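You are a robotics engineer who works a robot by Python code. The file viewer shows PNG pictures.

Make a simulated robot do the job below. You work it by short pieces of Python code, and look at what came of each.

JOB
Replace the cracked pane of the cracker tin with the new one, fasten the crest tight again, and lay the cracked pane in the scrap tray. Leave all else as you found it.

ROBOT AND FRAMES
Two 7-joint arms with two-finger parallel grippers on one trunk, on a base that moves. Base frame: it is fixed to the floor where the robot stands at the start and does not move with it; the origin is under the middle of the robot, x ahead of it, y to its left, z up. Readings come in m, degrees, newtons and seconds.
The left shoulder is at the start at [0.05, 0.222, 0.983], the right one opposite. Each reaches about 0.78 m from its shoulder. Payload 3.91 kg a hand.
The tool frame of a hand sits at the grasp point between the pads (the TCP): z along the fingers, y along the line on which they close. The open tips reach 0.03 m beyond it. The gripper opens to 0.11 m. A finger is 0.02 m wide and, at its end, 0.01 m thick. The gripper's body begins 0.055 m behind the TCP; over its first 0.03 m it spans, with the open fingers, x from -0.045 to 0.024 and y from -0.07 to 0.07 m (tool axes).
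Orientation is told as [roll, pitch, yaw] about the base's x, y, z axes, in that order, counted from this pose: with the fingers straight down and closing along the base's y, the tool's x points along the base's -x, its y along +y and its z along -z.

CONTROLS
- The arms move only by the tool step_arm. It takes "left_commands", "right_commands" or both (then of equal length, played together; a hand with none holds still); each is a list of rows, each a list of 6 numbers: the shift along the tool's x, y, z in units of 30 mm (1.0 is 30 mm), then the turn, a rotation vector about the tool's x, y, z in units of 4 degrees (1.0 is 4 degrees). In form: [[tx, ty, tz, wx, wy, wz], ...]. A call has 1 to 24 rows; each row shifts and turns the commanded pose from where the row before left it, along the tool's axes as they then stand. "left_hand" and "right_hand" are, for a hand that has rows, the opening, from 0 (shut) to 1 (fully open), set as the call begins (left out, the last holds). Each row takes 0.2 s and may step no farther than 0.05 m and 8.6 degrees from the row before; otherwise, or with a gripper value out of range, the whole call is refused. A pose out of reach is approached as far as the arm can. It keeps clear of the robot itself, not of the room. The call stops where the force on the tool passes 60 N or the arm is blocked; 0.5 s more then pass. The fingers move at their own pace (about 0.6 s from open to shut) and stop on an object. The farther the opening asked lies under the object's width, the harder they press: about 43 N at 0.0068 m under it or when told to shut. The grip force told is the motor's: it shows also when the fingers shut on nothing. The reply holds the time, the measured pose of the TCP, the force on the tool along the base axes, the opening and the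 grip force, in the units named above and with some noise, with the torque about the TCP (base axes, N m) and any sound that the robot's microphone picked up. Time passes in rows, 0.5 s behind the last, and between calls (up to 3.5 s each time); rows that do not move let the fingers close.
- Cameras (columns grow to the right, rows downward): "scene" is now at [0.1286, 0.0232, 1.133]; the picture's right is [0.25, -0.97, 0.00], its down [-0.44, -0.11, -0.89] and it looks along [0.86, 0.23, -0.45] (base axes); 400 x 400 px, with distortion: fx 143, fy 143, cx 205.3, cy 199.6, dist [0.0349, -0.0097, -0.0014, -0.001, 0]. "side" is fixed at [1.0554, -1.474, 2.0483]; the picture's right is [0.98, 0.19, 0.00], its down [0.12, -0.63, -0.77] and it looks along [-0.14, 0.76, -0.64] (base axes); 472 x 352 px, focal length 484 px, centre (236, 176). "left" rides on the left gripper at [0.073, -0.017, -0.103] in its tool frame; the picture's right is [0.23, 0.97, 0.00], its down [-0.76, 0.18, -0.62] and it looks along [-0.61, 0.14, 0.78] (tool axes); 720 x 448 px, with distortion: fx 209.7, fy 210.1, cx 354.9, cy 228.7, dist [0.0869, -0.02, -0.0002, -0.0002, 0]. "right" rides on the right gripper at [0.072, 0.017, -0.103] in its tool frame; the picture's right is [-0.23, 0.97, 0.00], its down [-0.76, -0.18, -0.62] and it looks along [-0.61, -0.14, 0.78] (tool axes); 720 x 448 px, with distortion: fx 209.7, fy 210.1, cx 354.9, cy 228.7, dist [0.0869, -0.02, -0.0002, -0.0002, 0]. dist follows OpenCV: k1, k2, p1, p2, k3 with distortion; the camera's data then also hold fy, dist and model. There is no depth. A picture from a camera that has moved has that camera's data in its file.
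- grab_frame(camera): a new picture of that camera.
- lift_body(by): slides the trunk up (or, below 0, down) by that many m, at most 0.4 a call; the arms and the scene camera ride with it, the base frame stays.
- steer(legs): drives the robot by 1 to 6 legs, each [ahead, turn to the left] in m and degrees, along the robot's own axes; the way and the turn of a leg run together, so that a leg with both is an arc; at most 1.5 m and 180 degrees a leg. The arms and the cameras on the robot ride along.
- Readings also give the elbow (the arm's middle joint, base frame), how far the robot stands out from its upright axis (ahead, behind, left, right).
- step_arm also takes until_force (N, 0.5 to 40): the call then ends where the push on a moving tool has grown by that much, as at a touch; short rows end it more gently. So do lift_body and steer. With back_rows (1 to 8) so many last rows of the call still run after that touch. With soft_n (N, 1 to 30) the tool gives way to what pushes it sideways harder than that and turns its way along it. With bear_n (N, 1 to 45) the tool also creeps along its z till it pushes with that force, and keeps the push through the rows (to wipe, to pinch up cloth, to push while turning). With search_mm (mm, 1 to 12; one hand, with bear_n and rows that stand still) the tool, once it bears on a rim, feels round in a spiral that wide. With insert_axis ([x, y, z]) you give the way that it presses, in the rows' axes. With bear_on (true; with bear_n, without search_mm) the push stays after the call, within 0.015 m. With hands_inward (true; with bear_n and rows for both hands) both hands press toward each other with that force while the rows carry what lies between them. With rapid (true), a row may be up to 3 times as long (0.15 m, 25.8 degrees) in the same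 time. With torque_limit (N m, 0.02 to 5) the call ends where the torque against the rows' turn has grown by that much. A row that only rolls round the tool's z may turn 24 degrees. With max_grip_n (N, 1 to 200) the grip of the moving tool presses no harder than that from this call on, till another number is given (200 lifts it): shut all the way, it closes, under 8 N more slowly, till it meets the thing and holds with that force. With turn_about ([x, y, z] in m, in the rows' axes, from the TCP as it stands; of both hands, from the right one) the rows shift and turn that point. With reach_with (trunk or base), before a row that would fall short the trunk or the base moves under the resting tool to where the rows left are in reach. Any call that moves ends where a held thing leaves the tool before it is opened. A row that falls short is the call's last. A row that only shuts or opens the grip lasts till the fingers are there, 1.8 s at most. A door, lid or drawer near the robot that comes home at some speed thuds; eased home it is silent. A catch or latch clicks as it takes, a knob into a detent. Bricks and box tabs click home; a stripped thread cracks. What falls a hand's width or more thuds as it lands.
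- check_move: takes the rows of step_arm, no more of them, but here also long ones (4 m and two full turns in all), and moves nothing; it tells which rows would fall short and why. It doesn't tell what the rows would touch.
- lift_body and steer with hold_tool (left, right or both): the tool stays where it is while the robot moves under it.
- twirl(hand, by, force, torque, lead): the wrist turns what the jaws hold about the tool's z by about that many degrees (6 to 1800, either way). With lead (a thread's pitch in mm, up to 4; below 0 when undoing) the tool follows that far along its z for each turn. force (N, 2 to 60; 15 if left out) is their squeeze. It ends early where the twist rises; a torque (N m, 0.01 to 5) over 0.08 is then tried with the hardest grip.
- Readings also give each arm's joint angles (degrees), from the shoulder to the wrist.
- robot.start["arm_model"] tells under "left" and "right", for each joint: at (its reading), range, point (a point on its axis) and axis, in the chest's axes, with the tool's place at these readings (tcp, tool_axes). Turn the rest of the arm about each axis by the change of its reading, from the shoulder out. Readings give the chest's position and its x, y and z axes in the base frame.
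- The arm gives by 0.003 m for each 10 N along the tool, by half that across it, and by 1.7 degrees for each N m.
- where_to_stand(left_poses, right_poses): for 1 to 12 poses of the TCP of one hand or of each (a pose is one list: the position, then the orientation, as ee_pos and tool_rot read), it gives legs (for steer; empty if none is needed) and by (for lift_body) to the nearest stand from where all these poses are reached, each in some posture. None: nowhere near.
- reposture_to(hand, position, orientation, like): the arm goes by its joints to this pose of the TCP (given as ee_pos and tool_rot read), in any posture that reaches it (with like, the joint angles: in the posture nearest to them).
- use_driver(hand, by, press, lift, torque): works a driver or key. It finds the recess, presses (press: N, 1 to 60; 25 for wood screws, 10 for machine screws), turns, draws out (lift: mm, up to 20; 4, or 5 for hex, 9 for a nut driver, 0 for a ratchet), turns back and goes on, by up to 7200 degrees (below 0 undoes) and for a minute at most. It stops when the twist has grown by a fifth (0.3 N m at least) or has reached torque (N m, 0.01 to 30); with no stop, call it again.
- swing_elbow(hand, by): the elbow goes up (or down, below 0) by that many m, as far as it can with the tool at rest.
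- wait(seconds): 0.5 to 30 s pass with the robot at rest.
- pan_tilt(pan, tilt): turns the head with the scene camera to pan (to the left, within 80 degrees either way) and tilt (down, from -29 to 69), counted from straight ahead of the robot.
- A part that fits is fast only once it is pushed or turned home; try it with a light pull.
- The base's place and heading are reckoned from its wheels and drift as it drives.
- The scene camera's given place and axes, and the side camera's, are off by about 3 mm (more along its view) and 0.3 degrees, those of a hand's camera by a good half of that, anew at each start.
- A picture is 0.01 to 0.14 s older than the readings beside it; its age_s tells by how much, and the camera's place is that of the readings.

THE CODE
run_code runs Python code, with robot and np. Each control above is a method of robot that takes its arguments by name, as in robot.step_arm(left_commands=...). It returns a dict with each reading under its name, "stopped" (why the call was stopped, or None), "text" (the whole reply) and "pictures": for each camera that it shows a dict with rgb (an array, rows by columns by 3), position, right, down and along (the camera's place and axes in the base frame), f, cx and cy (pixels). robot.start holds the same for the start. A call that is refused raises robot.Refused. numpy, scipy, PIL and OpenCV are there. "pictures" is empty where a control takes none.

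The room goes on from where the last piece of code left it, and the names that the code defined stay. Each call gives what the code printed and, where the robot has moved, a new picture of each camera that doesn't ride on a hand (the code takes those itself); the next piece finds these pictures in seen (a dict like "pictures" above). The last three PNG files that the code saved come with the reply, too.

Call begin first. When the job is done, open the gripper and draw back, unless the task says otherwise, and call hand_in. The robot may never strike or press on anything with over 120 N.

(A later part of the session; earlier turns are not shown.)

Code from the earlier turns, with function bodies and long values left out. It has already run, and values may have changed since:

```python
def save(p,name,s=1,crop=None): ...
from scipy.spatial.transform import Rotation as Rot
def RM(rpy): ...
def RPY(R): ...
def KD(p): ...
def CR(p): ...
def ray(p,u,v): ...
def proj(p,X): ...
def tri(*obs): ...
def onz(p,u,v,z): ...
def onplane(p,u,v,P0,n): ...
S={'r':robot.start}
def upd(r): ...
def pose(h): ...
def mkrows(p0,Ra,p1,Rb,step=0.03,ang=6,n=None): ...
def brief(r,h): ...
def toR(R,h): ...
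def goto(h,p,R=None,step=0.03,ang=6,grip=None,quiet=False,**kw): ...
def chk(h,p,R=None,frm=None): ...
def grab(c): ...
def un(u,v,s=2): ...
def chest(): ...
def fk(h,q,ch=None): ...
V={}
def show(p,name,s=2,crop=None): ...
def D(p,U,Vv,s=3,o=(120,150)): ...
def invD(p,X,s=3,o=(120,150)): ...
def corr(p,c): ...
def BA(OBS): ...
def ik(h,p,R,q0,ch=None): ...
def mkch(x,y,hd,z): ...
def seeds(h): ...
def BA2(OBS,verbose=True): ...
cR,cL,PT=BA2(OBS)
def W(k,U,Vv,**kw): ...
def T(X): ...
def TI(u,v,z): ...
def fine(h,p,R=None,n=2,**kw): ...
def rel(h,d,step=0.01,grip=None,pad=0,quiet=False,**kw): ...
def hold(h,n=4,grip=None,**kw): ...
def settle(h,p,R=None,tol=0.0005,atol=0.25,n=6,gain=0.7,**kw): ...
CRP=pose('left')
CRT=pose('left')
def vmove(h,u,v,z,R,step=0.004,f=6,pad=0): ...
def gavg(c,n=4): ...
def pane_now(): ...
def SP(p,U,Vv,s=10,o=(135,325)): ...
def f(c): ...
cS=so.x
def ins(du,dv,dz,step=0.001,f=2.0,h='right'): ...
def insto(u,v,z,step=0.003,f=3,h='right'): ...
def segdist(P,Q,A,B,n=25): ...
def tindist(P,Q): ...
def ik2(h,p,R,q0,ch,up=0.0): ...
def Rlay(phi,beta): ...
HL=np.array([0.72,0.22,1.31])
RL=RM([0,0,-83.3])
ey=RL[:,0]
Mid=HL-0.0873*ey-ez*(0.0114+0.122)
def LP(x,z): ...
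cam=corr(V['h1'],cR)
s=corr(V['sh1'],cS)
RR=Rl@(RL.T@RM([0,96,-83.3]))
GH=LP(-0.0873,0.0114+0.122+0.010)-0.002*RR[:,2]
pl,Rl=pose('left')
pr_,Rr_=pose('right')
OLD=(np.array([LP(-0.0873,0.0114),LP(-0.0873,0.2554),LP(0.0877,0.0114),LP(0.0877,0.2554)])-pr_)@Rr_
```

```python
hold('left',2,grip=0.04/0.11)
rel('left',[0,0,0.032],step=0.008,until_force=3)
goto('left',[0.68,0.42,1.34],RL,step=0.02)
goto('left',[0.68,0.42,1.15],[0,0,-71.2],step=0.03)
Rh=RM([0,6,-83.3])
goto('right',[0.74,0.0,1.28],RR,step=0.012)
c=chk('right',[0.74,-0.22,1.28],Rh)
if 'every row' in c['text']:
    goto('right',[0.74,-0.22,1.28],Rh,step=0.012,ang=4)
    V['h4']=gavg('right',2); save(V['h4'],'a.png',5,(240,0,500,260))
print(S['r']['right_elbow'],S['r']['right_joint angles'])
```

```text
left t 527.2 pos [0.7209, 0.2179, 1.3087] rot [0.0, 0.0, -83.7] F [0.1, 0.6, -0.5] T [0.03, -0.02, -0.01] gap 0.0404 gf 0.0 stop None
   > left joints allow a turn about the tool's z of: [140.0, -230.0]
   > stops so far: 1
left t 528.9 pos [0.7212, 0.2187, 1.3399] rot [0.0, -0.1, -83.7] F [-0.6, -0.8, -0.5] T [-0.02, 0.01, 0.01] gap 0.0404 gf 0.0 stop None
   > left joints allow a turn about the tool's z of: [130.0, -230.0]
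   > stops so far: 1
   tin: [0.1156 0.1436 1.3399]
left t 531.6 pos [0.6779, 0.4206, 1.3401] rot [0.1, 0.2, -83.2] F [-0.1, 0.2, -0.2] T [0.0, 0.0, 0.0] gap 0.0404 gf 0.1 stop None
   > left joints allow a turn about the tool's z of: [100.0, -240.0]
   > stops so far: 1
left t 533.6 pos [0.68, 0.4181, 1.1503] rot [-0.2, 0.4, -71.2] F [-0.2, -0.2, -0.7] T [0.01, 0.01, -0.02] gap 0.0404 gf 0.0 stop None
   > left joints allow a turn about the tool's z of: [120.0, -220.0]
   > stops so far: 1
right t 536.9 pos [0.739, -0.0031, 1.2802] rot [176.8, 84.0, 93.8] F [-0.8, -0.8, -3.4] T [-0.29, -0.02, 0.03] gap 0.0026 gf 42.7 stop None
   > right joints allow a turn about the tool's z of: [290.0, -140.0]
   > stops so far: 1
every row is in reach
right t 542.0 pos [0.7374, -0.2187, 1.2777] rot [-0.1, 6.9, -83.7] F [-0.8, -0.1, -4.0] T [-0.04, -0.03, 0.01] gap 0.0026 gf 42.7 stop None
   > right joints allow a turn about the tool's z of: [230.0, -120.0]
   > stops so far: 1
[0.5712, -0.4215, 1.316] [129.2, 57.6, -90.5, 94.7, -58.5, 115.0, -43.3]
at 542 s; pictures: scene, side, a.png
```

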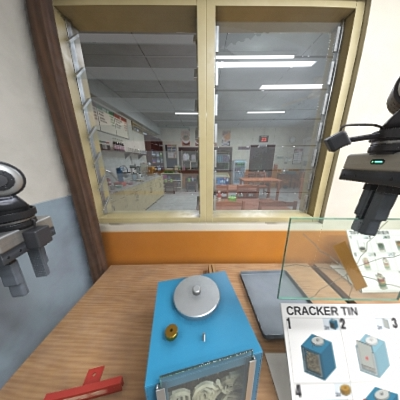

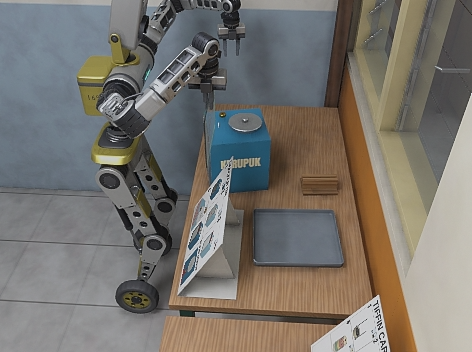

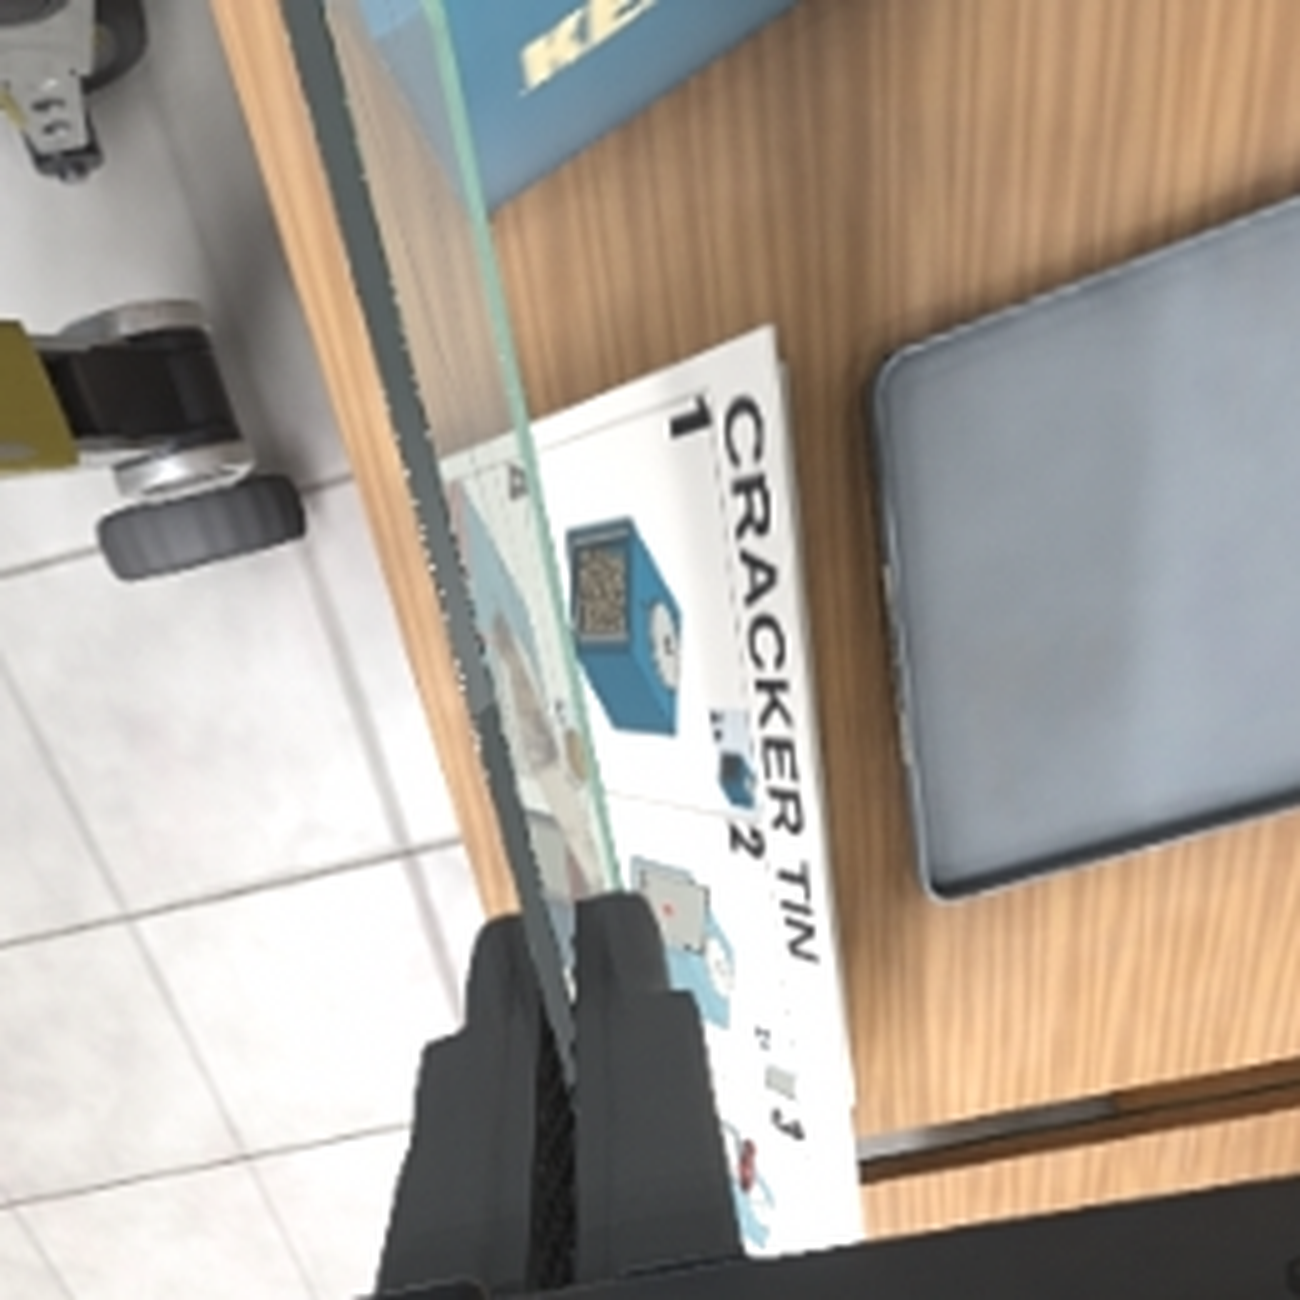

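```python
goto('left',TI(0.0,0.03,1.12),[0,0,-71.2])
goto('left',TI(0.0,0.02,1.075),[0,0,-71.2],step=0.01); V['lk1']=gavg('left',2)
goto('left',TI(0.04,0.03,1.085),[0,0,18.8],ang=7); V['lk2']=gavg('left',2)
show(V['lk1'],'a.png',3,(120,150,600,448));show(V['lk2'],'b.png',3,(120,150,600,448))
```

```text
left t 544.9 pos [0.6501, 0.0765, 1.1232] rot [-0.1, -0.1, -71.1] F [0.0, -0.3, -0.7] T [-0.03, -0.02, -0.01] gap 0.0404 gf 0.2 stop None
   > left joints allow a turn about the tool's z of: [190.0, -190.0]
   > stops so far: 1
left t 546.1 pos [0.6495, 0.0619, 1.0735] rot [-0.2, -0.2, -71.1] F [0.3, 0.3, 0.9] T [0.0, 0.0, -0.01] gap 0.0404 gf 0.0 stop None
   > left joints allow a turn about the tool's z of: [190.0, -190.0]
   > stops so far: 1
left t 549.1 pos [0.6868, 0.0871, 1.0861] rot [0.0, 0.0, 18.8] F [0.2, 0.8, 0.3] T [-0.05, 0.0, -0.01] gap 0.0404 gf 0.1 stop None
   > left joints allow a turn about the tool's z of: [270.0, -110.0]
   > stops so far: 1
at 549 s; pictures: scene, side, a.png, b.png
```

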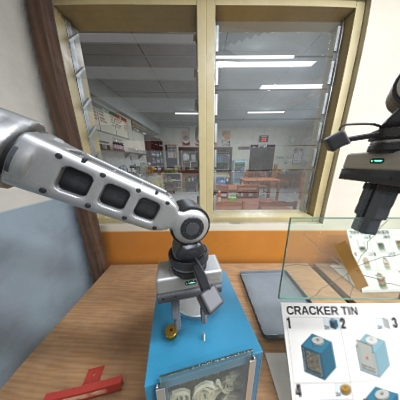

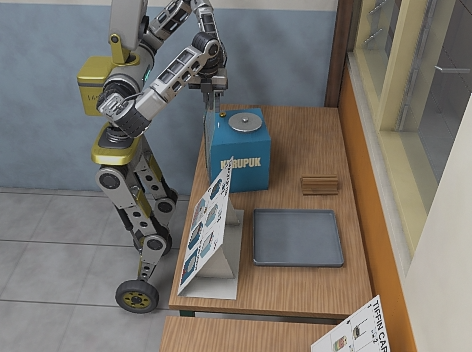

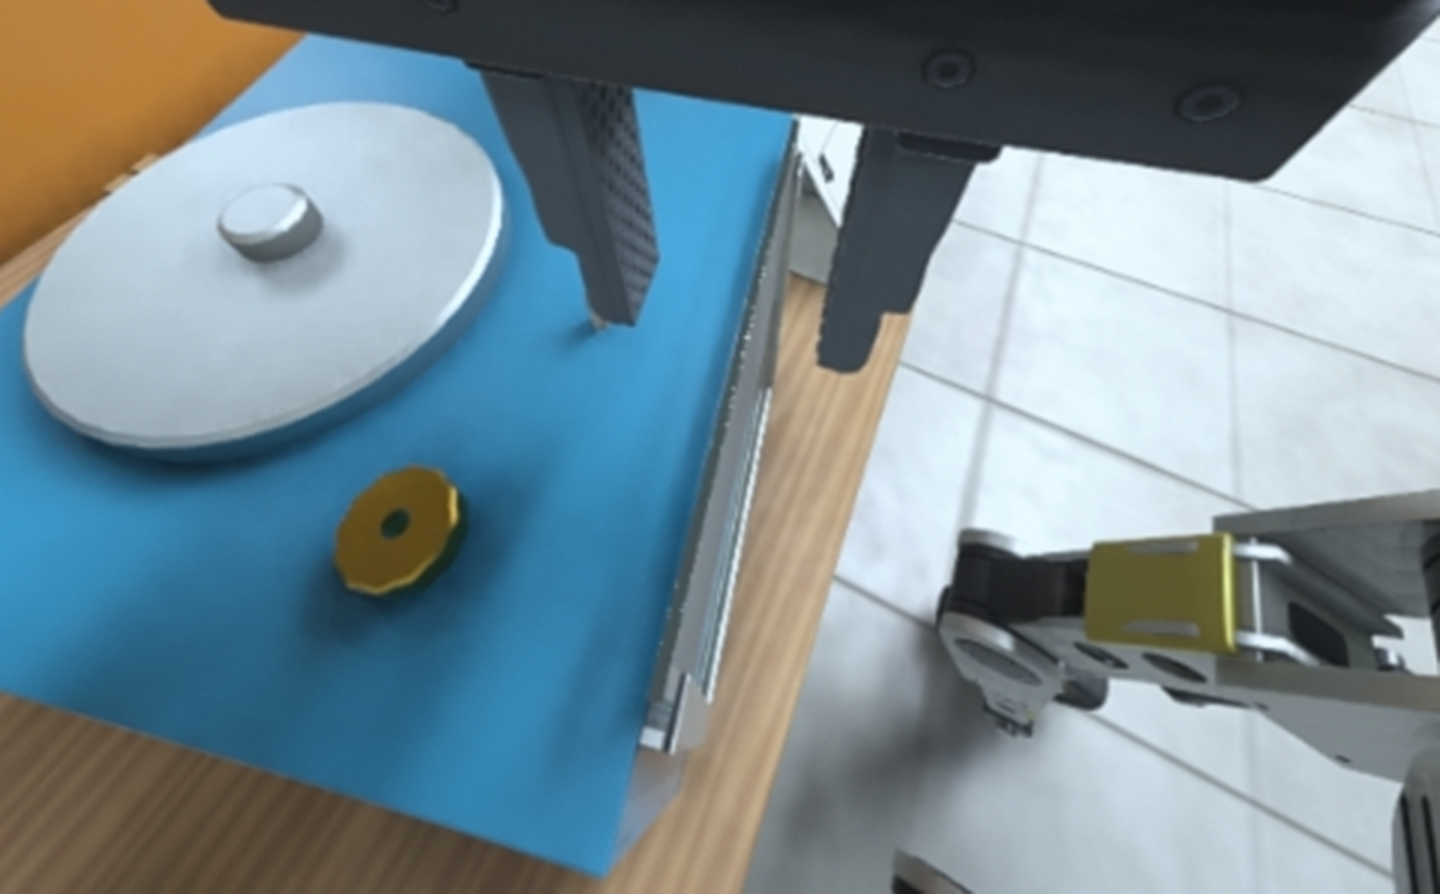

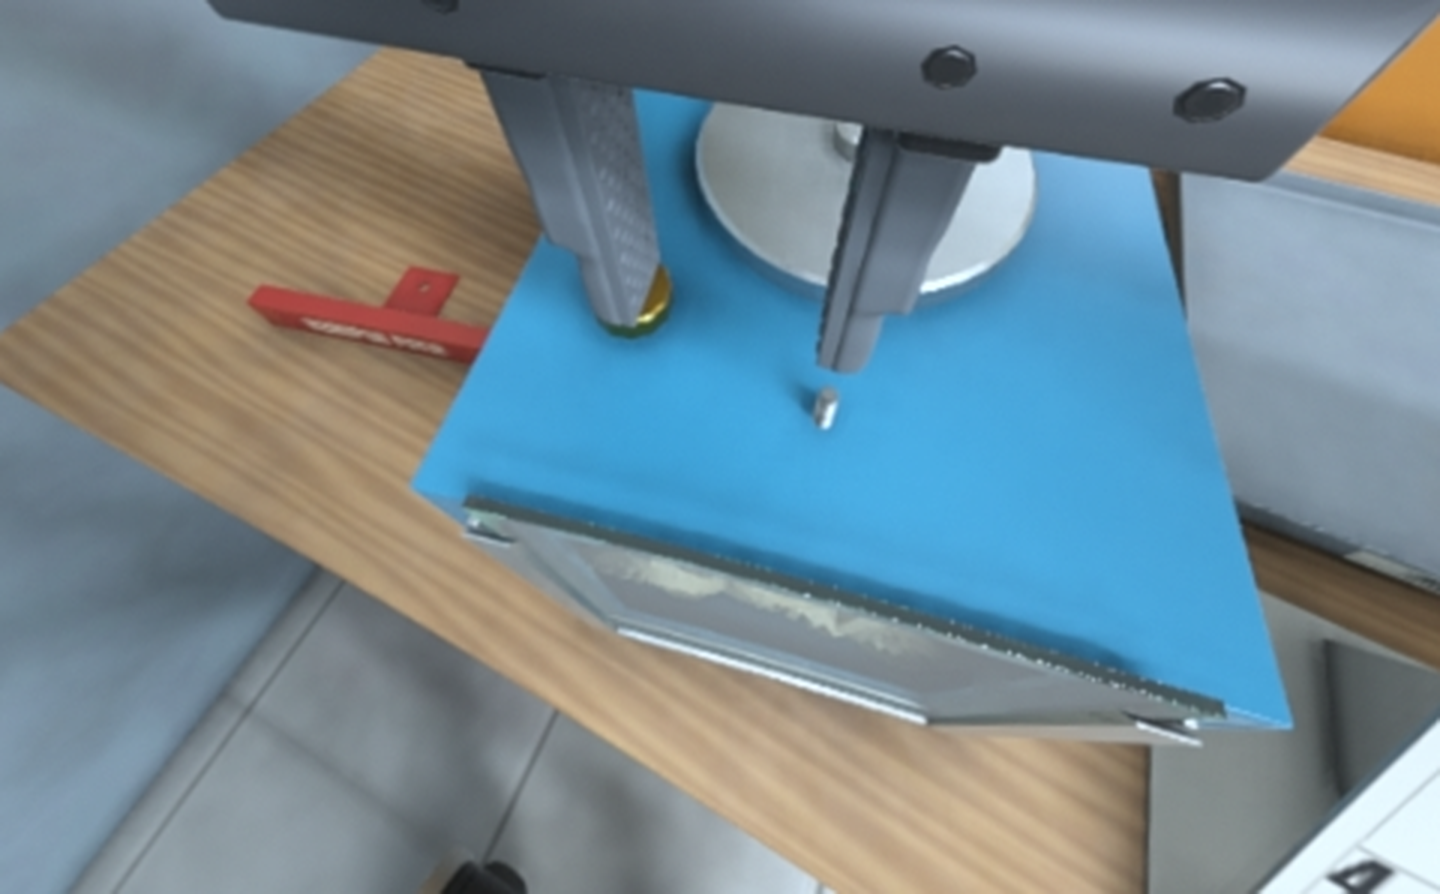

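```python
for nm,a,b in [('tinFL',(605,879),(412,487)),('paneTL',(657,703),(467,502))]:
    X,e=tri(W('lk1',*a),W('lk2',*b)); print(nm,T(X),e)
for nm,k,uv,z in [('stud','lk2',(828,394),1.0112),('tinFR','lk2',(1293,727),0.991),('tinFL','lk2',(412,487),0.991),('tinFL','lk1',(605,879),0.991),('pTL','lk2',(467,502),1.013),('pTR','lk2',(1224,710),1.013),('pTL','lk1',(657,703),1.013),('pTR','lk1',(795,122),1.013),('nut','lk1',(395,523),1.007)]:
    print(nm,k,T(onz(*W(k,*uv),z)))
print('old stud',T(onz(*W('l1',874,431),1.0112)),T(onz(*W('lc0',574,343),1.0112)),T(onz(*W('lc1',544,257),1.0112)))
goto('left',[0.68,0.39,1.10],[0,0,-71.2],ang=7)
goto('left',CRT[0]+[0,0,0.0586],CRT[1])
V['lk3']=gavg('left',2); show(V['lk3'],'a.png',2)
```

```text
tinFL [-0.0008  0.1161  0.9927] [0.0003, 0.0003]
paneTL [-0.0047  0.0897  1.0141] [0.0002, 0.0002]
stud lk2 [0.0437 0.0033 1.0112]
tinFR lk2 [-0.0004 -0.1116  0.991 ]
tinFL lk2 [-0.0008  0.117   0.991 ]
tinFL lk1 [-0.0003  0.1163  0.991 ]
pTL lk2 [-0.0048  0.0902  1.013 ]
pTR lk2 [-0.0045 -0.0849  1.013 ]
pTL lk1 [-0.0043  0.0896  1.013 ]
pTR lk1 [-0.0042 -0.0808  1.013 ]
nut lk1 [0.0672 0.0713 1.007 ]
old stud [ 0.0442 -0.0002  1.0112] [ 0.0449 -0.0001  1.0112] [0.043  0.0018 1.0112]
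left t 552.2 pos [0.6785, 0.3909, 1.1014] rot [-0.1, 0.2, -71.2] F [0.4, 0.6, 0.0] T [0.0, 0.02, -0.01] gap 0.0404 gf 0.1 stop None
   > left joints allow a turn about the tool's z of: [130.0, -210.0]
   > stops so far: 1
left t 554.8 pos [0.6864, 0.3873, 0.841] rot [0.2, -0.2, -71.1] F [0.2, -1.1, 0.6] T [-0.02, -0.02, 0.02] gap 0.0404 gf 0.2 stop None
   > left joints allow a turn about the tool's z of: [140.0, -200.0]
   > stops so far: 1
at 555 s; pictures: scene, side, a.png
```

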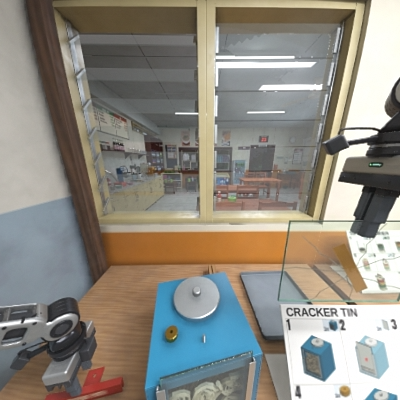

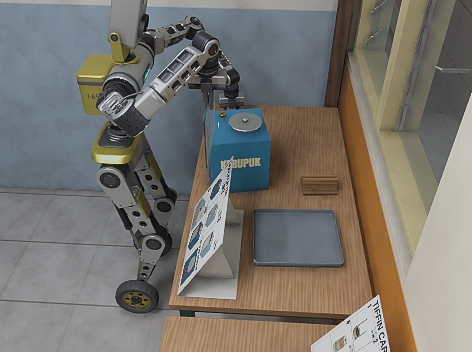

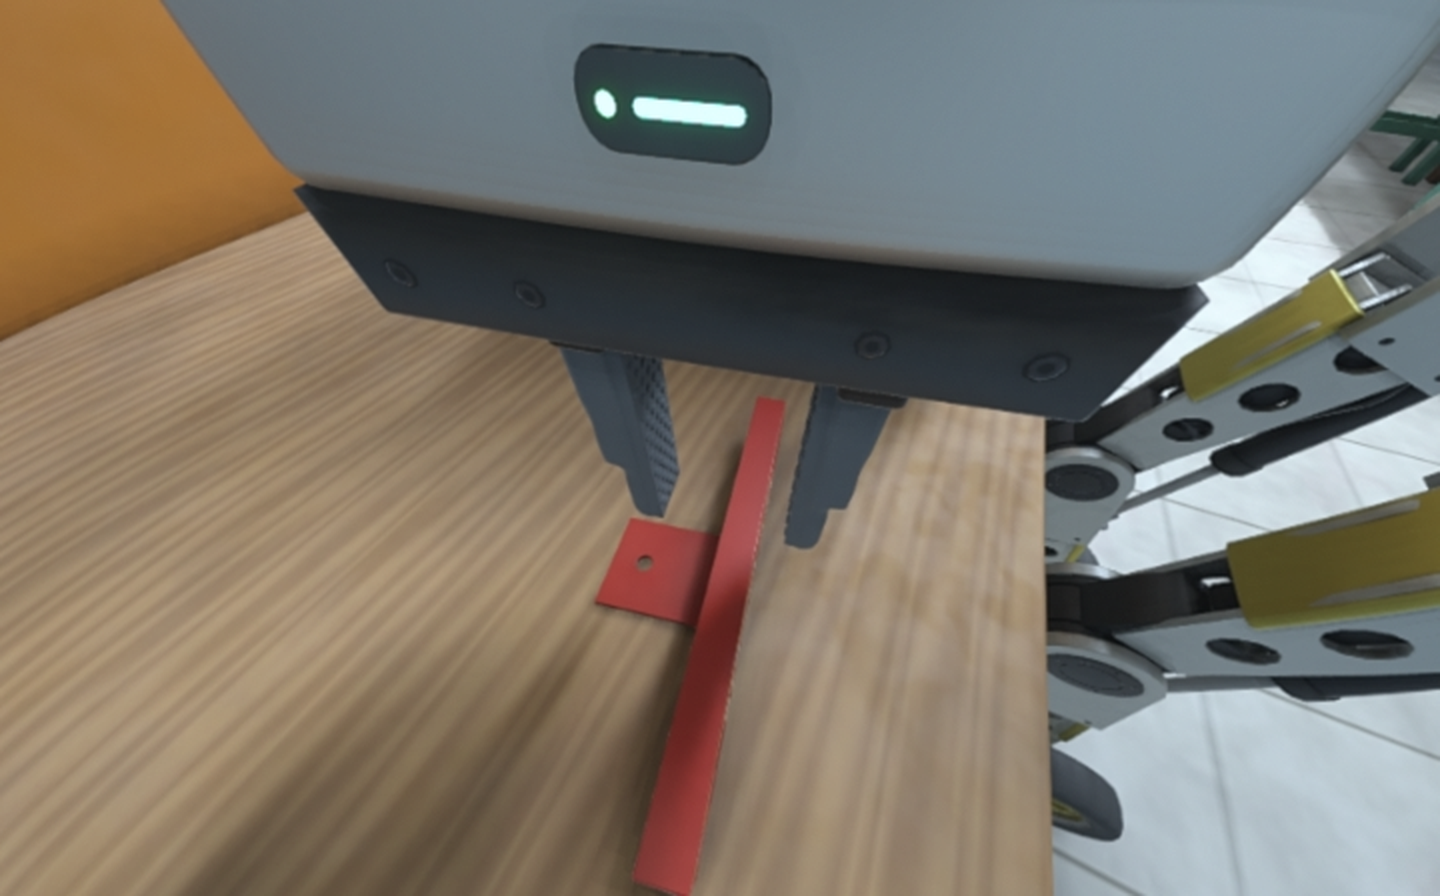

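```python
k2=dict(s=2,o=(0,0))
ds=[]
for a,b,z in [((639,555),(644,562),0.744),((591,594),(596,601),0.744),((626,512),(630,519),0.744),((750,393),(757,397),0.776),((628,856),(634,881),0.776)]:
    ds.append(onz(*W('lk3',*b,**k2),z)-onz(*W('lc8',*a,**k2),z))
print(np.array(ds)); dcr=np.mean(ds,0)
tgt=CRT[0]+dcr+[0,0,-0.0005]
r=rel('left',tgt-pose('left')[0],step=0.004,until_force=3)
settle('left',tgt,CRT[1],tol=0.0008,atol=0.4,n=4)
hold('left',10,grip=0,max_grip_n=25)
rel('left',[0,0,0.04],step=0.005)
V['lk4']=gavg('left',2)
save(np.hstack([np.rot90(V[k]['rgb'],2)[190:300,260:400] for k in ('lc6','lk4')]),'a.png',5)
```

```text
[[ 0.0023  0.0004  0.    ]
 [ 0.0023 -0.0001  0.    ]
 [ 0.0022  0.0011  0.    ]
 [ 0.0021  0.0003  0.    ]
 [ 0.0024  0.0009  0.    ]]
left t 558.3 pos [0.6828, 0.3895, 0.7832] rot [0.3, -0.2, -71.1] F [0.1, 0.9, -1.1] T [-0.01, 0.03, 0.01] gap 0.0404 gf 0.1 stop None
   > left joints allow a turn about the tool's z of: [140.0, -210.0]
   > stops so far: 1
   tin: [0.1343 0.3176 0.7832]
   settle [ 0.  -0.9 -1.1] [0.3, 0.3, -71.1]
   settle [0.4 0.5 0.4] [0.3, 0.3, -71.1]
left t 562.6 pos [0.685, 0.3896, 0.7837] rot [0.3, 0.0, -71.2] F [-0.3, 0.6, -0.3] T [-0.04, -0.03, -0.03] gap 0.0158 gf 26.5 stop None
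   > left joints allow a turn about the tool's z of: [140.0, -210.0]
   > stops so far: 1
left t 564.7 pos [0.6843, 0.3902, 0.8223] rot [0.3, 0.0, -71.2] F [0.4, 0.0, -1.4] T [0.03, -0.01, -0.02] gap 0.0158 gf 26.8 stop None
   > left joints allow a turn about the tool's z of: [140.0, -210.0]
   > stops so far: 1
   tin: [0.1359 0.3178 0.8223]
at 565 s; pictures: scene, side, a.png
```

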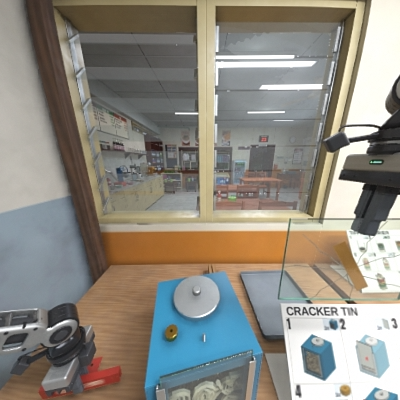

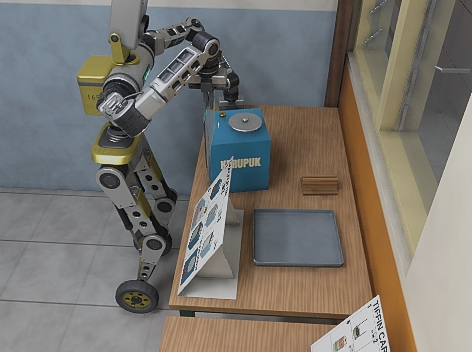

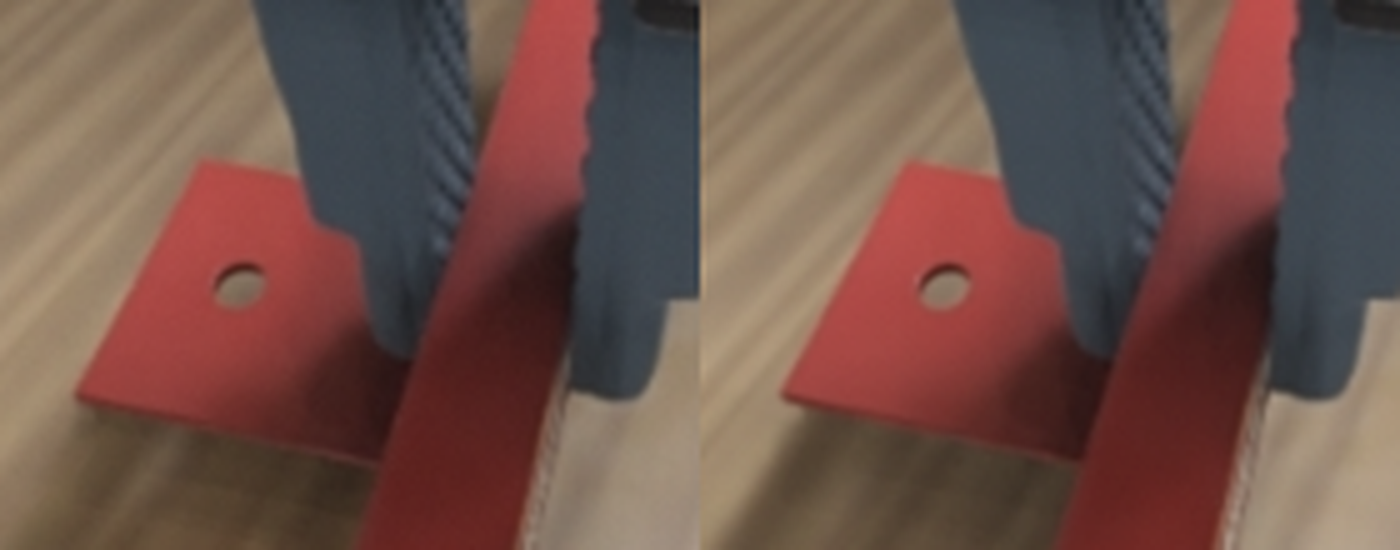

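```python
print(T(CRP[0]),RPY(CRP[1]))
goto('left',[0.68,0.39,1.11],[0,0,-71.2])
goto('left',TI(-0.002,0.003,1.11),[0,0,-71.2],step=0.02)
goto('left',TI(-0.002,0.003,1.08),[0,0,-71.2],step=0.01)
settle('left',TI(-0.002,0.003,1.08),[0,0,-71.2],tol=0.002,atol=0.2,n=5)
r=insto(-0.002,0.003,1.0625,step=0.002,f=2,h='left')
V['lk5']=gavg('left',3)
save(np.hstack([np.rot90(V[k]['rgb'],2)[190:300,260:400] for k in ('lc5','lk5')]),'a.png',5)
show(V['lk5'],'b.png',5,(240,190,500,448))
```

```text
[-0.0009  0.0011  1.0322] [ -0.1   0.2 -71.1]
left t 567.3 pos [0.6779, 0.3885, 1.1113] rot [0.3, 0.0, -71.2] F [-0.6, -0.7, -1.3] T [-0.01, 0.01, 0.02] gap 0.0158 gf 26.2 stop None
   > left joints allow a turn about the tool's z of: [130.0, -210.0]
   > stops so far: 1
left t 571.3 pos [0.6546, 0.0489, 1.1106] rot [-0.3, -0.2, -71.1] F [-0.3, 0.8, -0.7] T [0.0, 0.02, 0.01] gap 0.0158 gf 26.6 stop None
   > left joints allow a turn about the tool's z of: [190.0, -190.0]
   > stops so far: 1
left t 572.4 pos [0.6563, 0.0487, 1.0809] rot [-0.1, 0.1, -71.2] F [1.1, 0.1, -1.5] T [0.01, 0.03, 0.01] gap 0.0158 gf 26.1 stop None
   > left joints allow a turn about the tool's z of: [190.0, -190.0]
   > stops so far: 1
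ok [-0.0004  0.0018  1.0614] [-0.2, 0.1, -71.2] F [-0.9  0.8 -0.6] T [ 0.01 -0.   -0.02] gap 0.0158 []
at 575 s; pictures: scene, side, a.png, b.png
```

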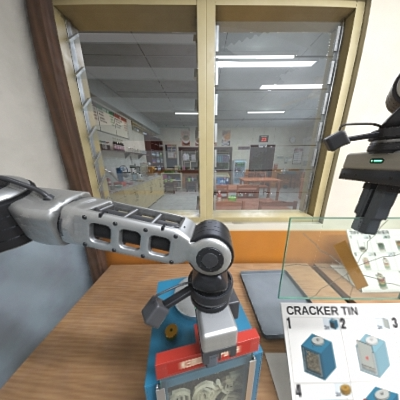

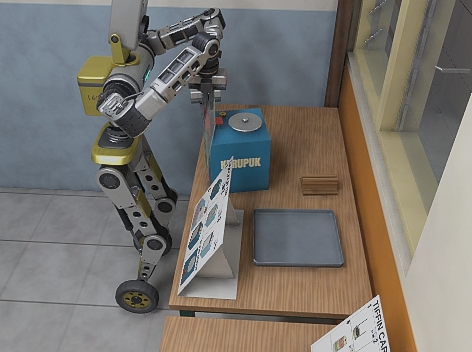

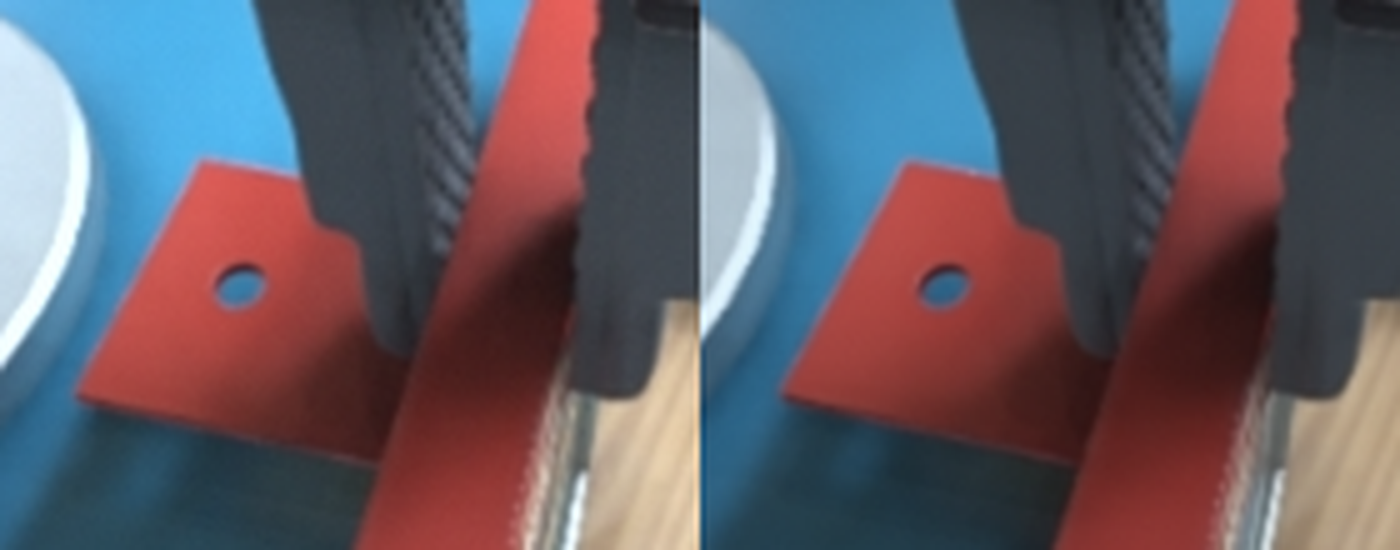

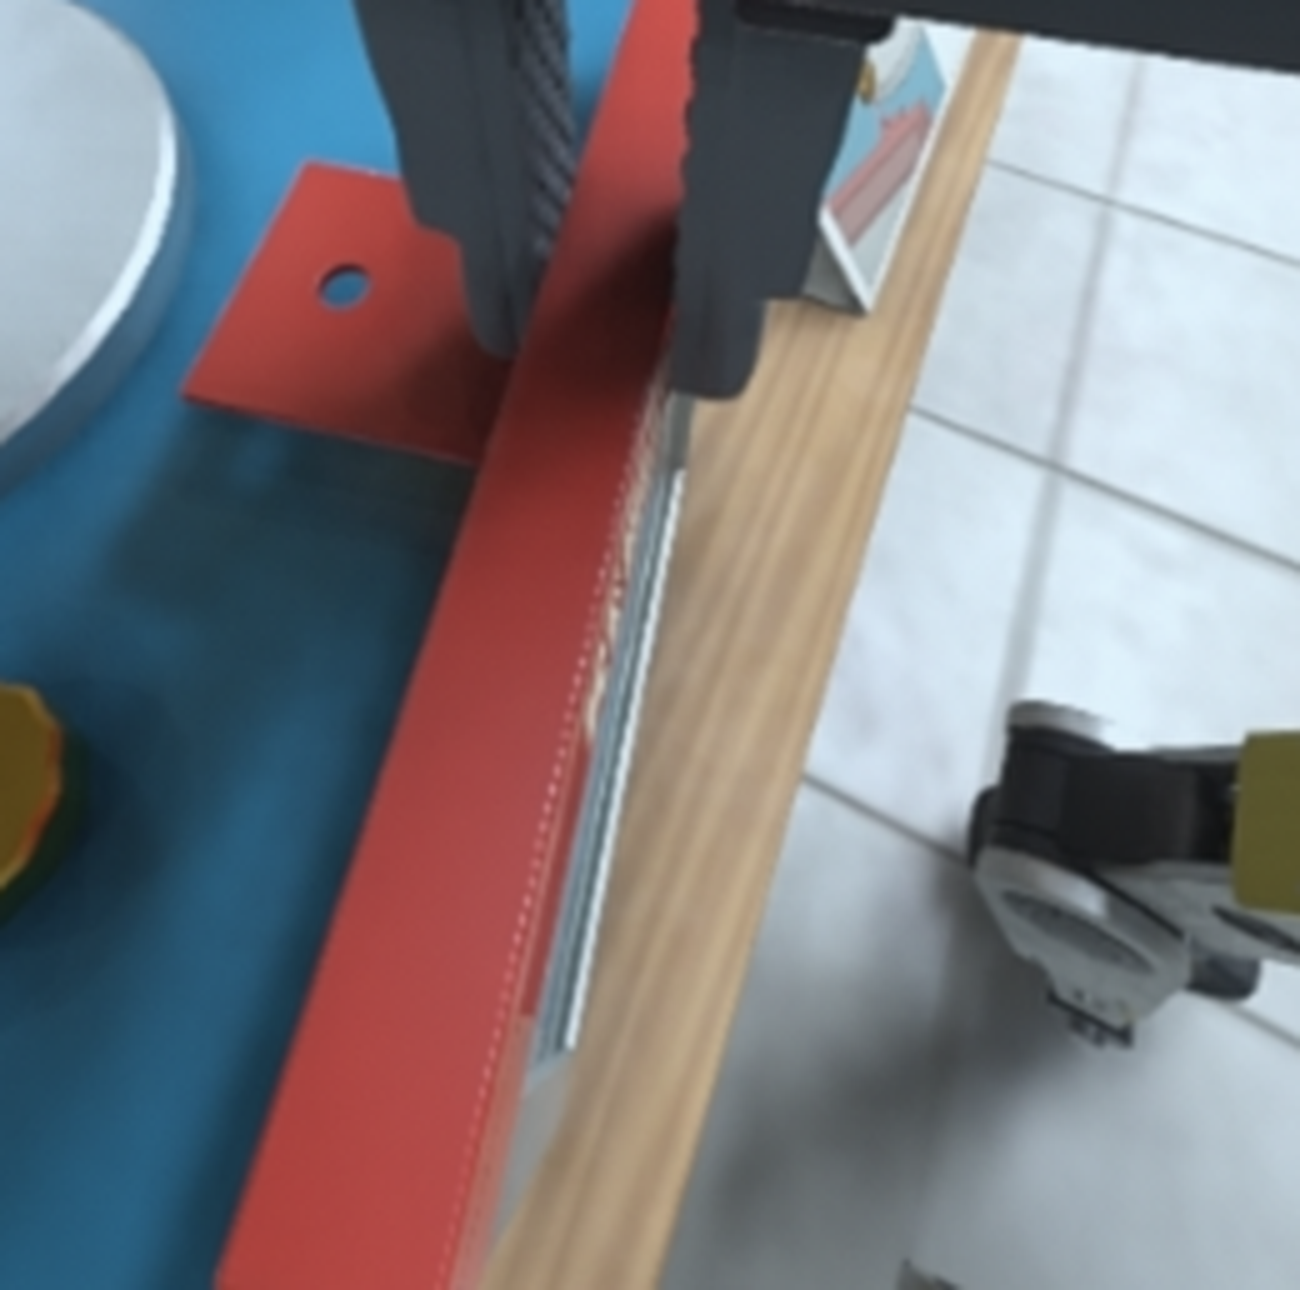

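```python
r=insto(-0.0022,0.0032,1.058,step=0.001,f=2,h='left')
r=insto(-0.0020,0.0032,1.0515,step=0.0005,f=2,h='left')
V['lk6']=gavg('left',3)
save(np.hstack([np.rot90(V[k]['rgb'],2)[190:300,260:400] for k in ('lc4','lk6')]),'a.png',5)
```

```text
ok [-0.0045  0.0024  1.0573] [-0.2, 0.1, -71.2] F [-0.4  0.7 -1.4] T [ 0.03 -0.02  0.01] gap 0.0158 []
STOP [-0.0015  0.0044  1.0534] [-0.1, 0.1, -71.2] F [ 0.8 -0.6  0.2] T [ 0.   -0.02 -0.03] gap 0.0158 []
at 581 s; pictures: scene, side, a.png
```

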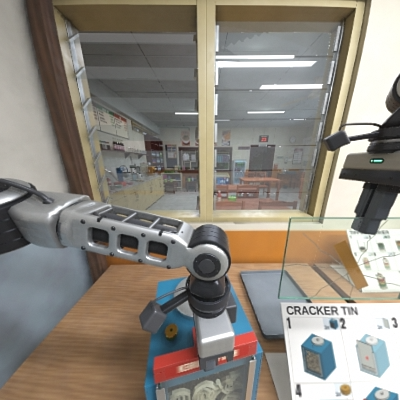

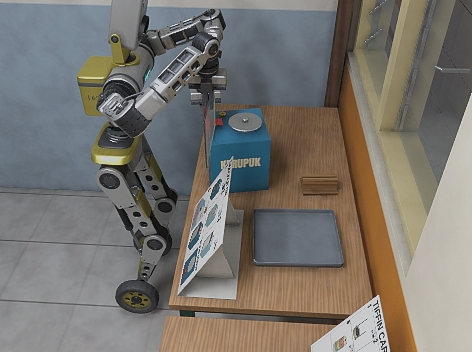

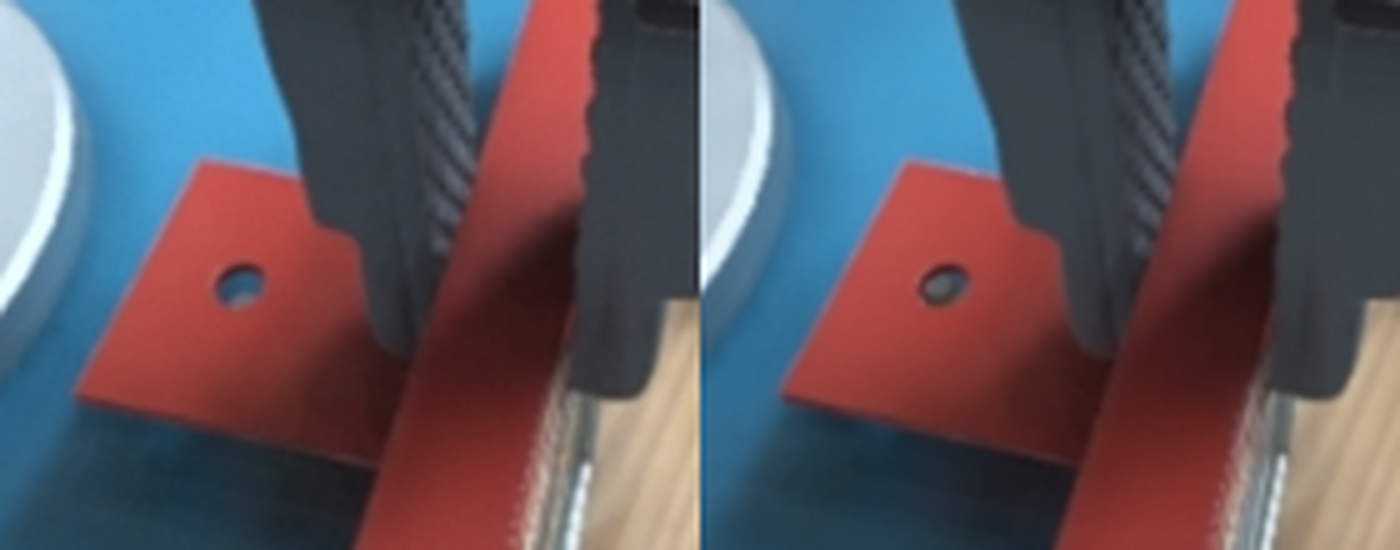

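```python
r=insto(-0.0018,0.0032,1.0545,step=0.0005,f=3,h='left')
r=ins(0,0,-0.006,step=0.0005,f=3,h='left')
V['lk7']=gavg('left',3)
save(np.hstack([np.rot90(V[k]['rgb'],2)[190:300,260:400] for k in ('lc3','lk7')]),'a.png',5)
```

```text
ok [-0.0011  0.0029  1.0547] [-0.2, 0.1, -71.2] F [ 0.5  0.2 -2. ] T [ 0.01 -0.   -0.04] gap 0.0158 []
STOP [-0.0014  0.0028  1.0535] [-0.1, 0.1, -71.2] F [-0.5  0.2 -0.7] T [-0.05 -0.11  0.  ] gap 0.0158 []
at 585 s; pictures: scene, side, a.png
```

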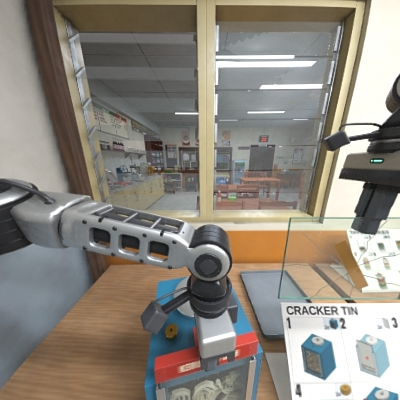

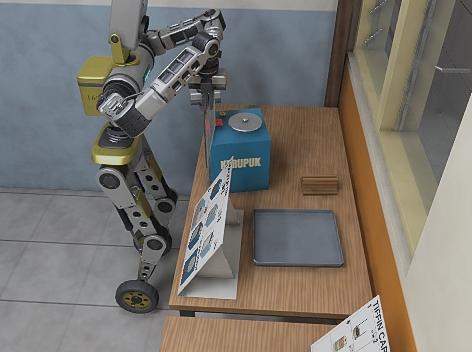

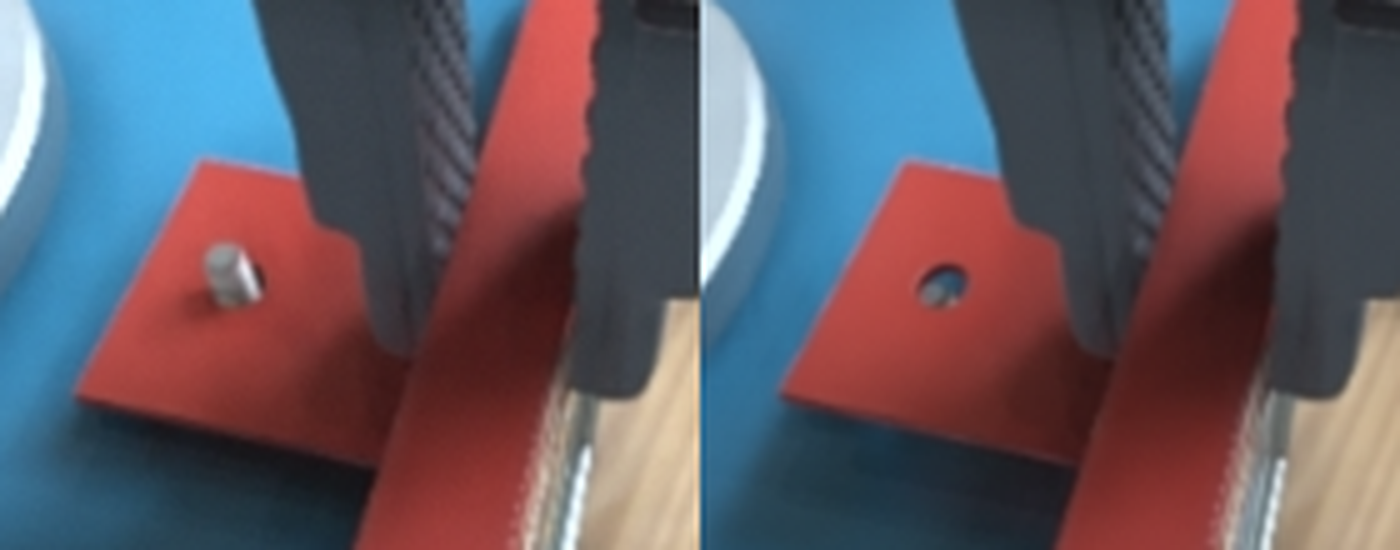

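```python
r=ins(0.0014,0.0002,0.0003,step=0.0005,f=4,h='left')
r=ins(0,0,-0.006,step=0.0005,f=3,h='left')
V['lk8']=gavg('left',3)
save(np.hstack([np.rot90(V[k]['rgb'],2)[220:270,285:335] for k in ('lk7','lk8')]),'a.png',12)
```

```text
ok [-0.0012  0.0032  1.054 ] [-0.2, 0.1, -71.2] F [ 0.3 -0.3 -1. ] T [-0.    0.02 -0.03] gap 0.0158 []
ok [-0.      0.0042  1.0469] [-0.2, 0.1, -71.2] F [-0.2  0.8 -0.5] T [0.02 0.03 0.03] gap 0.0158 []
at 590 s; pictures: scene, side, a.png
```

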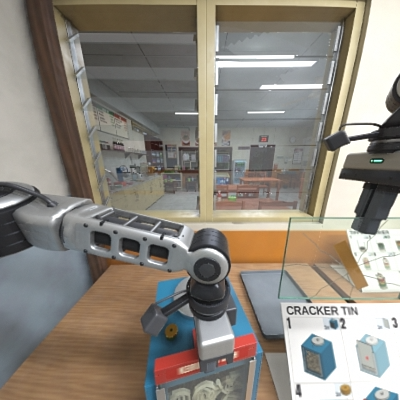

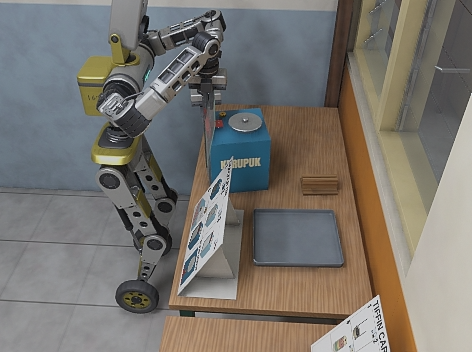

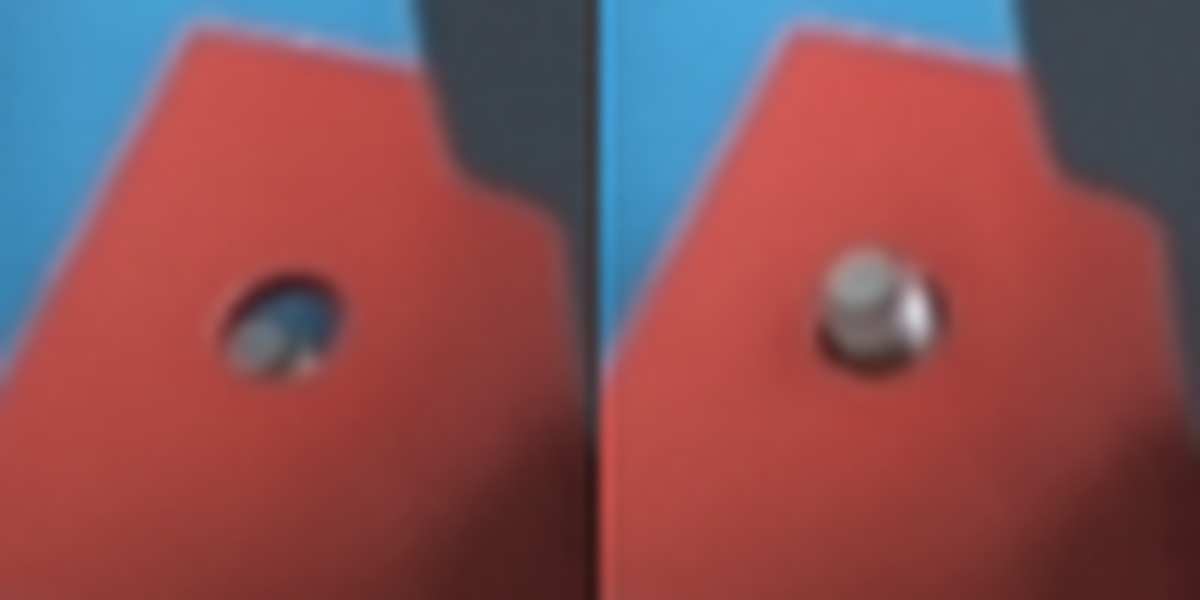

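```python
r=insto(-0.0001,0.0036,1.029,step=0.0008,f=5,h='left')
V['lk9']=gavg('left',2)
save(np.hstack([np.rot90(V[k]['rgb'],2)[170:330,230:400] for k in ('lc2','lk9')]),'a.png',4)
```

```text
STOP [-0.001   0.0043  1.034 ] [0.1, 0.0, -71.1] F [ 0.   0.3 -0.2] T [-0.01  0.   -0.03] gap 0.0158 []
at 595 s; pictures: scene, side, a.png
```

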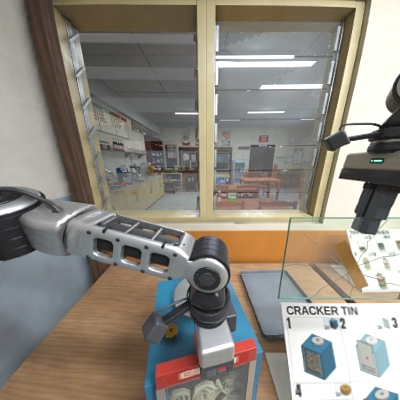

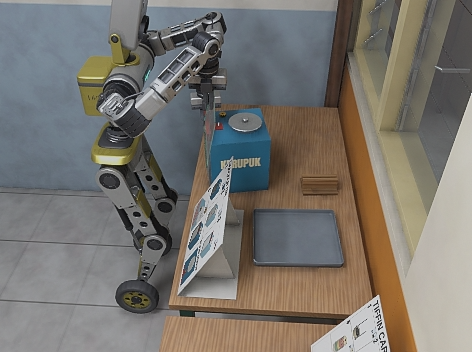

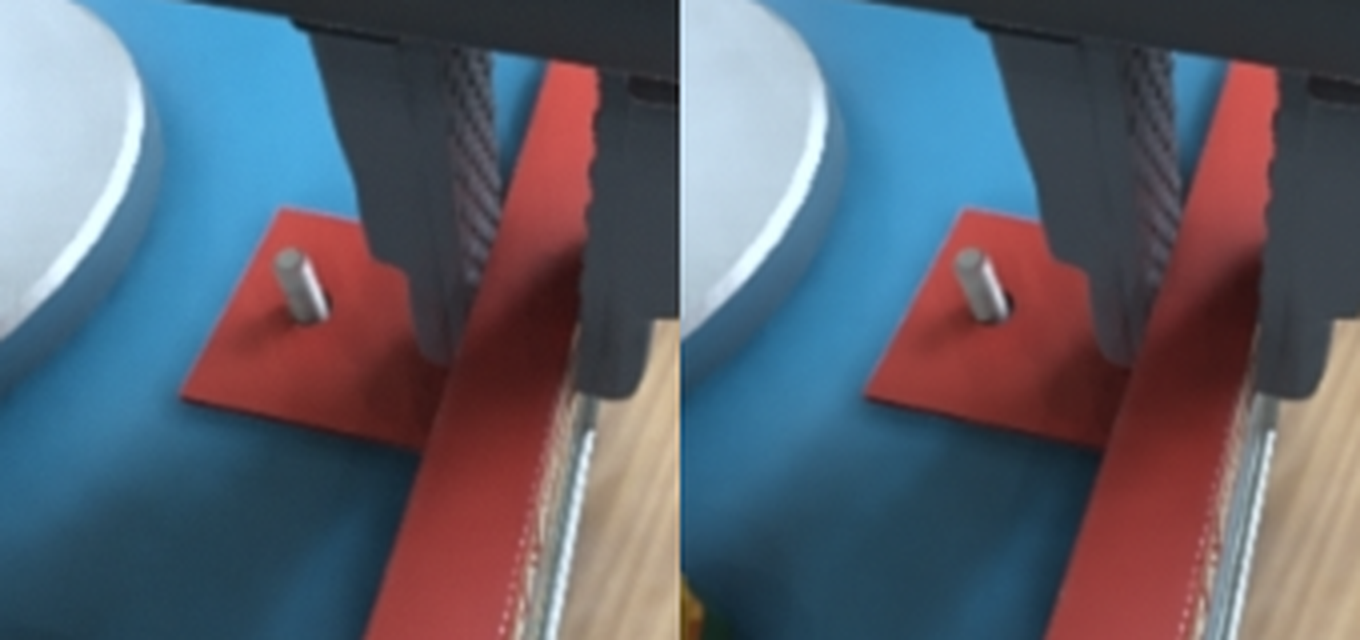

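```python
hold('left',5,grip=0.032/0.11)
rel('left',[0,0,0.05],step=0.005,until_force=3)
goto('left',TI(0.0445,0.003,1.08),[0,0,18.8],ang=7,grip=0.04/0.11); V['lm0']=gavg('left',3)
goto('left',TI(0.0672,0.0713,1.075),[0,0,18.8],step=0.015)
insto(0.0672,0.0713,1.046,step=0.003,f=2,h='left'); V['lm1']=gavg('left',3)
kk=dict(s=5,o=(240,180))
show(V['lm0'],'a.png',5,(240,180,500,400));show(V['lm1'],'b.png',5,(240,180,500,400))
```

```text
left t 596.2 pos [0.6558, 0.0492, 1.0339] rot [0.1, 0.0, -71.1] F [0.5, 0.6, -0.2] T [-0.02, -0.03, 0.02] gap 0.0319 gf 0.2 stop None
   > left joints allow a turn about the tool's z of: [190.0, -190.0]
   > stops so far: 1
left t 598.8 pos [0.6567, 0.0487, 1.0836] rot [0.1, 0.0, -71.1] F [1.0, 0.4, -0.4] T [0.0, 0.03, 0.01] gap 0.0319 gf 0.1 stop None
   > left joints allow a turn about the tool's z of: [190.0, -190.0]
   > stops so far: 1
   tin: [-0.0003  0.0034  1.0836]
left t 601.9 pos [0.6975, 0.0624, 1.0798] rot [0.1, 0.0, 18.7] F [0.8, -0.1, -1.0] T [-0.01, -0.02, 0.01] gap 0.0397 gf 0.1 stop None
   > left joints allow a turn about the tool's z of: [270.0, -110.0]
   > stops so far: 1
left t 603.3 pos [0.6996, 0.1345, 1.0739] rot [0.1, 0.0, 18.6] F [0.2, -0.1, 0.6] T [-0.01, 0.02, 0.01] gap 0.0397 gf 0.1 stop None
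   > left joints allow a turn about the tool's z of: [260.0, -110.0]
   > stops so far: 1
ok [0.0674 0.0707 1.0465] [0.2, 0.0, 18.6] F [ 0.1  1.  -0.9] T [0.02 0.   0.02] gap 0.0397 []
at 606 s; pictures: scene, side, a.png, b.png
```

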